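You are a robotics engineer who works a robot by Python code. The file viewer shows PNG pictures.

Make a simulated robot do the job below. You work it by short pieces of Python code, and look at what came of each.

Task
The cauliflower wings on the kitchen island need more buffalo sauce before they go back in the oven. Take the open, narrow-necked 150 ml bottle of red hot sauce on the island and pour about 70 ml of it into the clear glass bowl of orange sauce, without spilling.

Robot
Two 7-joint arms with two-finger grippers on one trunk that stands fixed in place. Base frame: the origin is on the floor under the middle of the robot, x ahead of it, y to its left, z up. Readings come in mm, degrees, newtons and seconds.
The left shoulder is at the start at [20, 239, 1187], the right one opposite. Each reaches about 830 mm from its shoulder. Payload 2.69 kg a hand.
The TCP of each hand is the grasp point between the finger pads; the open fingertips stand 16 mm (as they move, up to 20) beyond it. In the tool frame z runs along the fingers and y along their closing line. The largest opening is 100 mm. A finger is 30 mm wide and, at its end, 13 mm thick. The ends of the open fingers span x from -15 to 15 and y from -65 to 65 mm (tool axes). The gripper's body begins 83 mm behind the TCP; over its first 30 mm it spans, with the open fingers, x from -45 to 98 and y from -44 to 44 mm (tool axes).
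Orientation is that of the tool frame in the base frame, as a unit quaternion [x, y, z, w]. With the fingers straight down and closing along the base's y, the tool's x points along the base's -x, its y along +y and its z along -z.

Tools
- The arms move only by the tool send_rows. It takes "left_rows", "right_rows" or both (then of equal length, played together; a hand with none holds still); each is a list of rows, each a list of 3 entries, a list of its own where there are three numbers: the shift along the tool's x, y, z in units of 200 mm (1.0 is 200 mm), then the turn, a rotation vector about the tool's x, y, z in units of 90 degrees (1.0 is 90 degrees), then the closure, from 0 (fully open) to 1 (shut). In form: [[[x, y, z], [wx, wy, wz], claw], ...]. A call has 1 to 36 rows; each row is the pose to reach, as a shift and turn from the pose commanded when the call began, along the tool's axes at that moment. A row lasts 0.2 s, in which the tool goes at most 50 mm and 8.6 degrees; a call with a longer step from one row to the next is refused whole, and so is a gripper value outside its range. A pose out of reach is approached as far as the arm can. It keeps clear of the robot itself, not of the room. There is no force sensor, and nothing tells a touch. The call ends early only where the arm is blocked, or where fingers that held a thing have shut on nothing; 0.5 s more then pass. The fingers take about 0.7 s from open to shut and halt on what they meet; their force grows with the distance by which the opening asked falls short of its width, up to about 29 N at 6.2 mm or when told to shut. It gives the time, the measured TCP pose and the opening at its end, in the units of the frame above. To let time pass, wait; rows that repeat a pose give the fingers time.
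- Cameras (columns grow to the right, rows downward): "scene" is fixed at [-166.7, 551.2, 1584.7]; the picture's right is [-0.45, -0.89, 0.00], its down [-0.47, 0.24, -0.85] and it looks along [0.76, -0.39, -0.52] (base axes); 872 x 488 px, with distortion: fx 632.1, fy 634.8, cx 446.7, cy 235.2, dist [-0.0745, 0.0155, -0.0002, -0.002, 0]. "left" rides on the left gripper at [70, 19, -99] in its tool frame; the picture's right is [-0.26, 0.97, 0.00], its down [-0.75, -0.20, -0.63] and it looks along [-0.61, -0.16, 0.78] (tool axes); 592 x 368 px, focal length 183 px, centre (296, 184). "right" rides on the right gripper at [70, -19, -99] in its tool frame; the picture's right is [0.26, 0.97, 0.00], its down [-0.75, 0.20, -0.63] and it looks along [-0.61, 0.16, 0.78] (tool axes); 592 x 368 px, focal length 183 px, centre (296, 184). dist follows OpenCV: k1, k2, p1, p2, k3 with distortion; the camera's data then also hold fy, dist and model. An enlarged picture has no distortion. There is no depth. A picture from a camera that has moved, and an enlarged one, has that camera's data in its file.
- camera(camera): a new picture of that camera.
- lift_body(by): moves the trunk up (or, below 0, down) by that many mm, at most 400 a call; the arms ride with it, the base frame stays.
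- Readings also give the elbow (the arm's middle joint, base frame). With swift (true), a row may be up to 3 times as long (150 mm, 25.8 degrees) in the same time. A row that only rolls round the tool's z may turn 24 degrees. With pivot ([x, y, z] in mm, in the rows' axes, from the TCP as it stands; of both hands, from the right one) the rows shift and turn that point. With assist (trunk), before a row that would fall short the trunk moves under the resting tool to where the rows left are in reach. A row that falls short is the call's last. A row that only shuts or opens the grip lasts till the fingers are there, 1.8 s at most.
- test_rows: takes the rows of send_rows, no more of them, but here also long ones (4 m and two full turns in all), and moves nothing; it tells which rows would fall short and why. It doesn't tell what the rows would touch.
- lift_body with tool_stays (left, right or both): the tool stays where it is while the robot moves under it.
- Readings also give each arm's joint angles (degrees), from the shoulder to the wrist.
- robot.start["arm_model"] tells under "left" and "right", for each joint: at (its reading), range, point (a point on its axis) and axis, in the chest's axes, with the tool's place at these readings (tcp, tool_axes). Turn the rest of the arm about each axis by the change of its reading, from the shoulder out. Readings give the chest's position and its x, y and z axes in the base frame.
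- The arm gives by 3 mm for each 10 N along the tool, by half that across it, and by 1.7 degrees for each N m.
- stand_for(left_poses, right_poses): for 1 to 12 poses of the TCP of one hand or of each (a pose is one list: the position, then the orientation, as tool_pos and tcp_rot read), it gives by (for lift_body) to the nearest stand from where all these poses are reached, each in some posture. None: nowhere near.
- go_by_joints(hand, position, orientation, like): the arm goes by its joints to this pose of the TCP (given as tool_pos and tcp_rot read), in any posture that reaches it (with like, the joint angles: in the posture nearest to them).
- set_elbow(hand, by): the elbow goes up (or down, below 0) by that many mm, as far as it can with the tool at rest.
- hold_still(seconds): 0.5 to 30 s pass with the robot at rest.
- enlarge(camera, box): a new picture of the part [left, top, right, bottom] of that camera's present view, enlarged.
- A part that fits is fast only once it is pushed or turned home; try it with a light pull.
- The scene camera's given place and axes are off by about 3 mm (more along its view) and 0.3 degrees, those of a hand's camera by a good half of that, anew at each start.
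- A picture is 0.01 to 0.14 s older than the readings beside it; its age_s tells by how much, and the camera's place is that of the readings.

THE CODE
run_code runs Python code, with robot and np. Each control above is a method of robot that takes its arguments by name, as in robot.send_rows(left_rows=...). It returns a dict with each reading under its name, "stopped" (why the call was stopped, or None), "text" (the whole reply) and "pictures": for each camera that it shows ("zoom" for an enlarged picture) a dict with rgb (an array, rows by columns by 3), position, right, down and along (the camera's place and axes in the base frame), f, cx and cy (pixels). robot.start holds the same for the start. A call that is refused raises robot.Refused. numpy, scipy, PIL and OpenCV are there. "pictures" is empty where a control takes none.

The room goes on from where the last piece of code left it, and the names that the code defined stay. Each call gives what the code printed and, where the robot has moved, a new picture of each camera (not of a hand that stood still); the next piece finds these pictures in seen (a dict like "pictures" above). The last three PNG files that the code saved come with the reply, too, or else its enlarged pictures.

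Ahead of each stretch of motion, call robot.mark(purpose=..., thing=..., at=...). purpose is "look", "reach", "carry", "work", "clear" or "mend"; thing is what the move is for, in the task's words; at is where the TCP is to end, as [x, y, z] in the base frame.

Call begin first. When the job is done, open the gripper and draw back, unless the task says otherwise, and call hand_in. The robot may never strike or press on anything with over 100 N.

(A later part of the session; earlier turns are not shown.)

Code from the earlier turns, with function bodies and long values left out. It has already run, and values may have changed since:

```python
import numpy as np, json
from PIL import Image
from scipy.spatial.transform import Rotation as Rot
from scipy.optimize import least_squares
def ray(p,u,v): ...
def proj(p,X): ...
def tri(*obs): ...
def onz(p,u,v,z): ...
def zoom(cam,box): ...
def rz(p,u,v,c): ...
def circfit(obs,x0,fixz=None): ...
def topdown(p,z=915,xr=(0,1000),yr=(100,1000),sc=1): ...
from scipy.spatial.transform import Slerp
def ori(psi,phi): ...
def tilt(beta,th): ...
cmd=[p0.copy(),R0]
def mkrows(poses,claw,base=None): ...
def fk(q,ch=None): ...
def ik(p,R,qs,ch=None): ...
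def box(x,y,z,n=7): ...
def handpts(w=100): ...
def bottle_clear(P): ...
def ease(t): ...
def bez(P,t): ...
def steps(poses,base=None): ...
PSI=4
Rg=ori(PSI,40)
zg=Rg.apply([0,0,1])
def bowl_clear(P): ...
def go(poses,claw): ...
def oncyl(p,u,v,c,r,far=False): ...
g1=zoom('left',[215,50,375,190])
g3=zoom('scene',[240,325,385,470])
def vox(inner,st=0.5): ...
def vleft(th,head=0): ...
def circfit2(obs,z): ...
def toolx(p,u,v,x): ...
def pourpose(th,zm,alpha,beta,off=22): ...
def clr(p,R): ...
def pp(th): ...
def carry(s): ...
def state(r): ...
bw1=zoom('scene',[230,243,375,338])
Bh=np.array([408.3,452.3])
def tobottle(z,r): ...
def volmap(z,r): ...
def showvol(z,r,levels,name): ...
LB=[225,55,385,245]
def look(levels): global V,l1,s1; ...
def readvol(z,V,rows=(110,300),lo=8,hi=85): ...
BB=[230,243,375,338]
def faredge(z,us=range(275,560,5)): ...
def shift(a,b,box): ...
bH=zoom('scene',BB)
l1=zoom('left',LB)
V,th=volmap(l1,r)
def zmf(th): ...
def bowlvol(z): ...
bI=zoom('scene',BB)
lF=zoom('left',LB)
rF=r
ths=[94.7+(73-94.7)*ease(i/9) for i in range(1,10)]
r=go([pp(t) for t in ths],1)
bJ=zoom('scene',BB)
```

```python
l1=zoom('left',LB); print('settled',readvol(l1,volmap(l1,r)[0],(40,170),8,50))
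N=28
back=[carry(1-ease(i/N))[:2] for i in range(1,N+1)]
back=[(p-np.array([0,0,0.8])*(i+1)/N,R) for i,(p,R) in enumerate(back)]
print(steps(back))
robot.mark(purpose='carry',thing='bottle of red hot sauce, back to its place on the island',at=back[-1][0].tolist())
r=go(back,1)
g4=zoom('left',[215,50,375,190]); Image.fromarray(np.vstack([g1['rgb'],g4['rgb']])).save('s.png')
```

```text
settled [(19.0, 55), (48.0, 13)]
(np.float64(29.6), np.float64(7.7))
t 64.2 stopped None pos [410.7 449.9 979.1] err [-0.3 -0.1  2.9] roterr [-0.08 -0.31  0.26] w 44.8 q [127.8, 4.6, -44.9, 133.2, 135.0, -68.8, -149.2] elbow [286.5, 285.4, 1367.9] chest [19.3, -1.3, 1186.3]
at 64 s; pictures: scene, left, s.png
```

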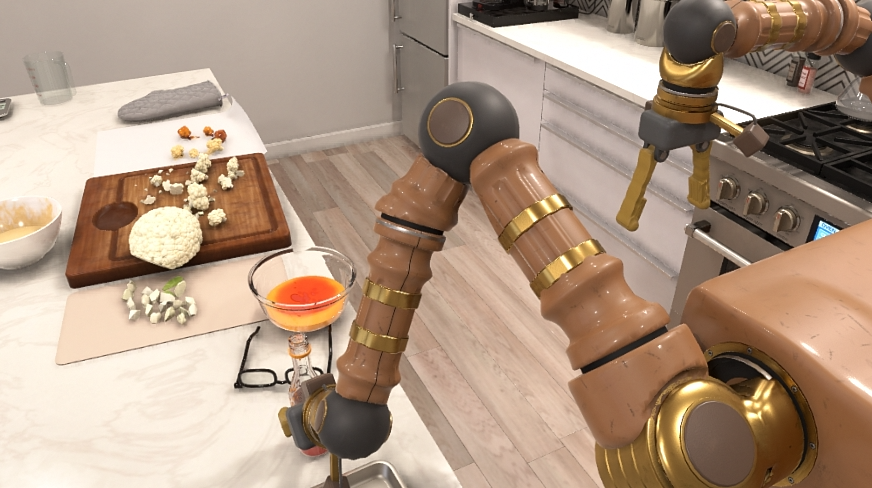

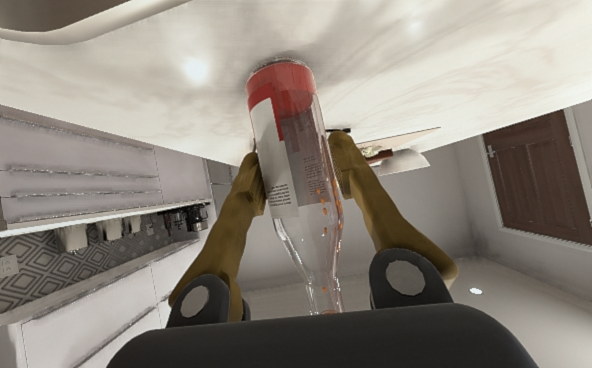

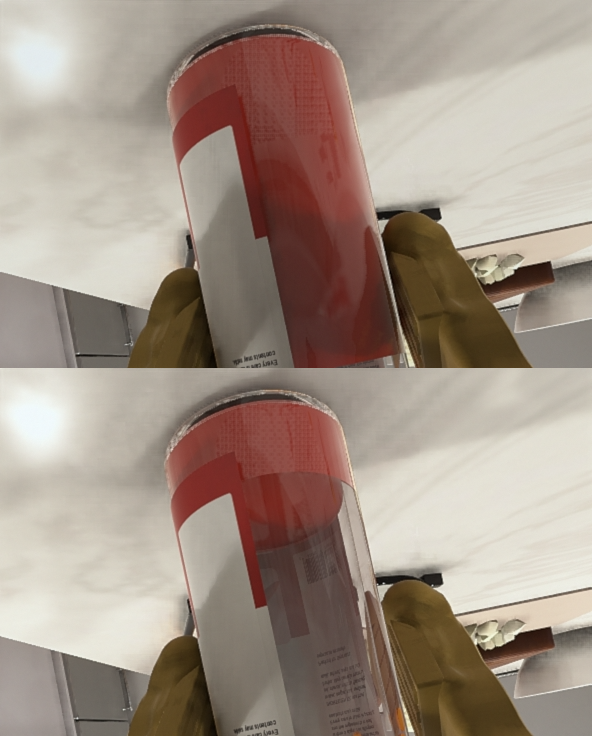

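```python
g5=zoom('scene',[240,325,385,470]); g6=zoom('left',[215,50,375,190])
print(g6['position'],g1['position'],g4['position'])
print('mouth',shift(g3,g5,(355,28,440,120)),'bottom',shift(g3,g5,(395,420,485,450)))
print('hand: bottle',shift(g1,g6,(165,20,345,75)),'glasses',shift(g1,g6,(380,195,450,222)))
print('level',oncyl(g6,275,104,Bh,23),oncyl(g6,250,35,Bh,23))
Image.fromarray(np.vstack([g3['rgb'],g5['rgb']])).save('s.png')
```

```text
[287.8 458.8 987.1] [286.7 460.9 988.3] [287.8 458.8 987.1]
mouth (np.float64(-1.2), np.float64(-6.0), 0.84) bottom (np.float64(2.2), np.float64(-2.4), 0.92)
hand: bottle (np.float64(-0.7), np.float64(-2.4), 0.95) glasses (np.float64(1.7), np.float64(-2.8), 0.97)
level [385.5 455.3 933.5] [385.3 453.1 918.3]
at 64 s; pictures: s.png
```

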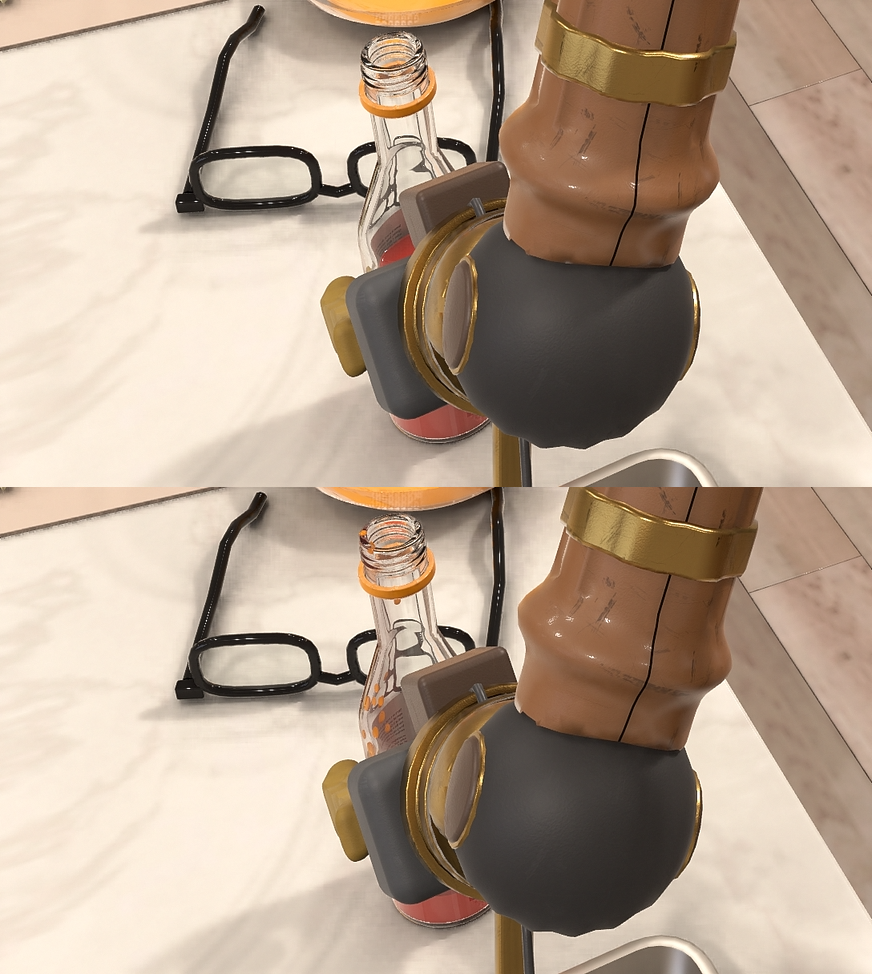

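```python
ps=cmd[0]-[0,0,1.3]
pend=np.array([325,435,1140.]); Rend=ori(PSI,58); sl2=Slerp([0,1],Rot.concatenate([Rg,Rend]))
N=10
ret=[(bez([ps,ps-60*zg,ps-85*zg+[0,0,40],pend],ease(i/N)),sl2(ease(i/N)**1.5)) for i in range(1,N+1)]
F,Bd0=handpts()
print([(bottle_clear(p+R.apply(F)).round(),bottle_clear(p+R.apply(Bd0)).round()) for p,R in ret],steps(ret))
t=robot.test_rows(left_rows=mkrows([(ps,Rg)]+ret,0))['text'];print(t)
if t.startswith('every'):
    r=go([(ps,Rg)],1)
    robot.mark(purpose='clear',thing='bottle of red hot sauce',at=pend.tolist())
    r=go([(ps,Rg)]+ret,0)
```

```text
[(np.float64(27.0), np.float64(27.0)), (np.float64(27.0), np.float64(35.0)), (np.float64(27.0), np.float64(46.0)), (np.float64(30.0), np.float64(59.0)), (np.float64(42.0), np.float64(77.0)), (np.float64(50.0), np.float64(99.0)), (np.float64(55.0), np.float64(121.0)), (np.float64(61.0), np.float64(141.0)), (np.float64(70.0), np.float64(156.0)), (np.float64(73.0), np.float64(161.0))] (np.float64(27.9), np.float64(3.1))
every row is in reach
t 64.8 stopped None pos [410.  449.  978.5] err [-1.  -1.   3.6] roterr [ 0.13 -0.2   0.35] w 44.8 q [127.7, 4.6, -44.8, 133.4, 135.4, -69.0, -149.5] elbow [287.7, 285.9, 1364.5] chest [19.0, -1.6, 1186.4]
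t 69.2 stopped None pos [ 323.5  435.  1140.4] err [-1.5  0.   0.4] roterr [-0.11 -0.19  0.14] w 100.0 q [155.5, -16.7, -66.3, 136.3, 76.6, -57.4, -105.9] elbow [161.3, 173.1, 1468.3] chest [19.3, -1.3, 1186.3]
at 69 s; pictures: scene, left
```

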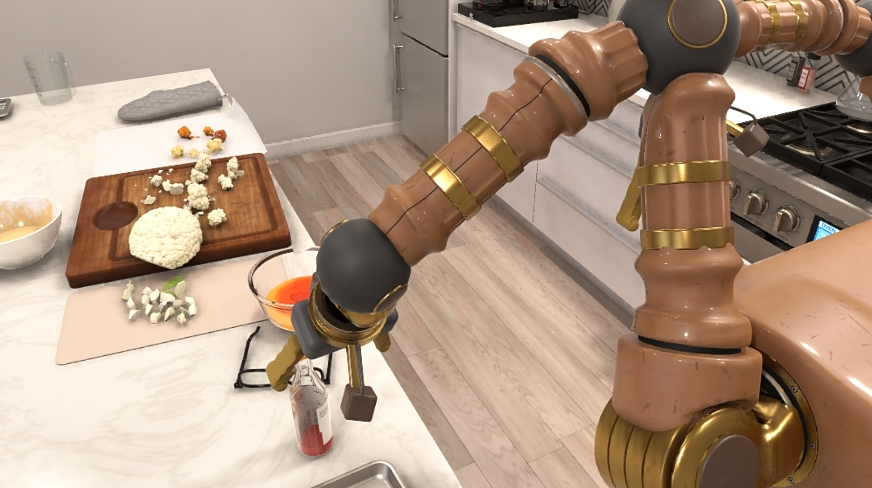

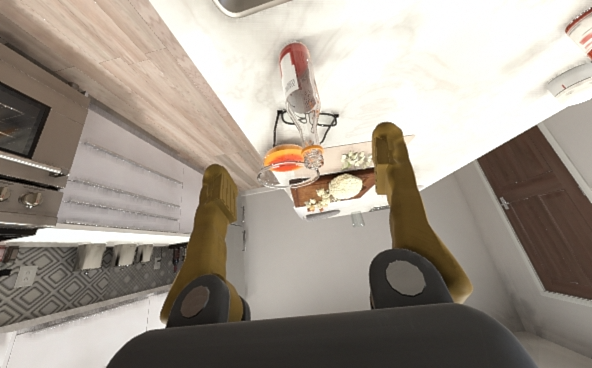

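```python
f1=zoom('scene',[240,385,385,466]); f2=zoom('left',[225,95,375,200]); f3=zoom('scene',[200,235,385,400])
```

```text
at 69 s; pictures: 102_zoom.png, 103_zoom.png, 104_zoom.png
```

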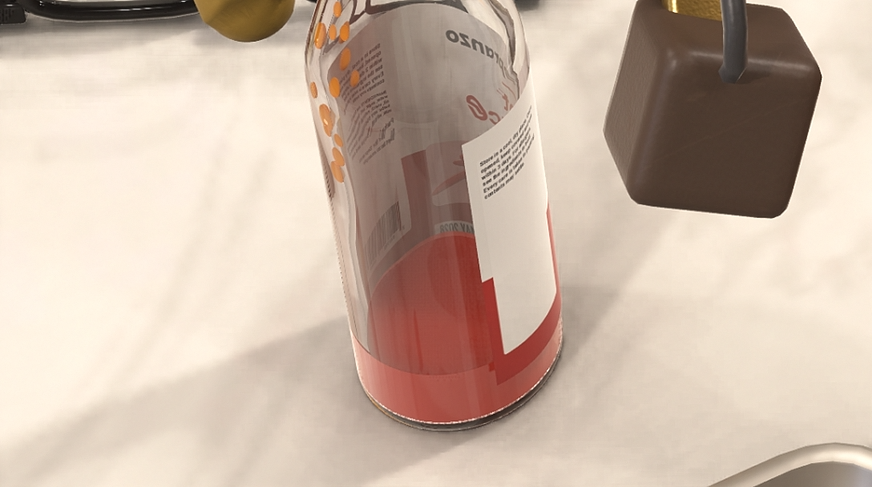

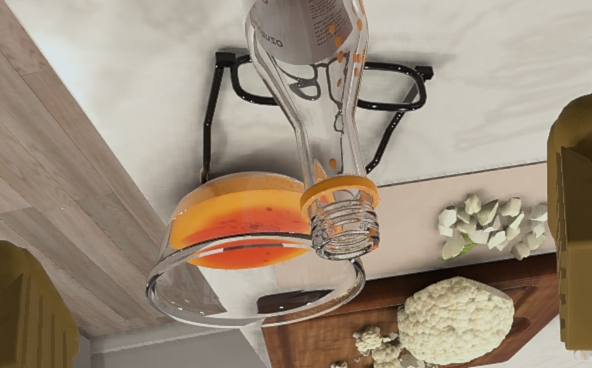

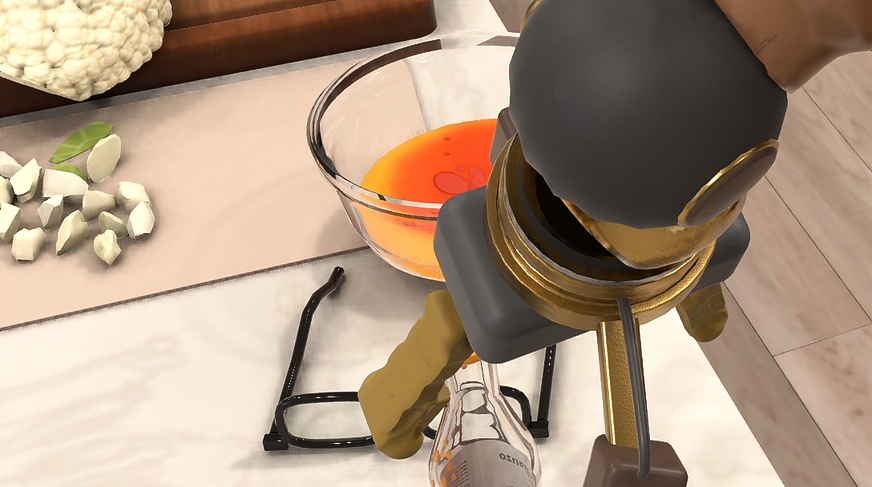

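Request:
hand_in()

```text
Handed in.
```

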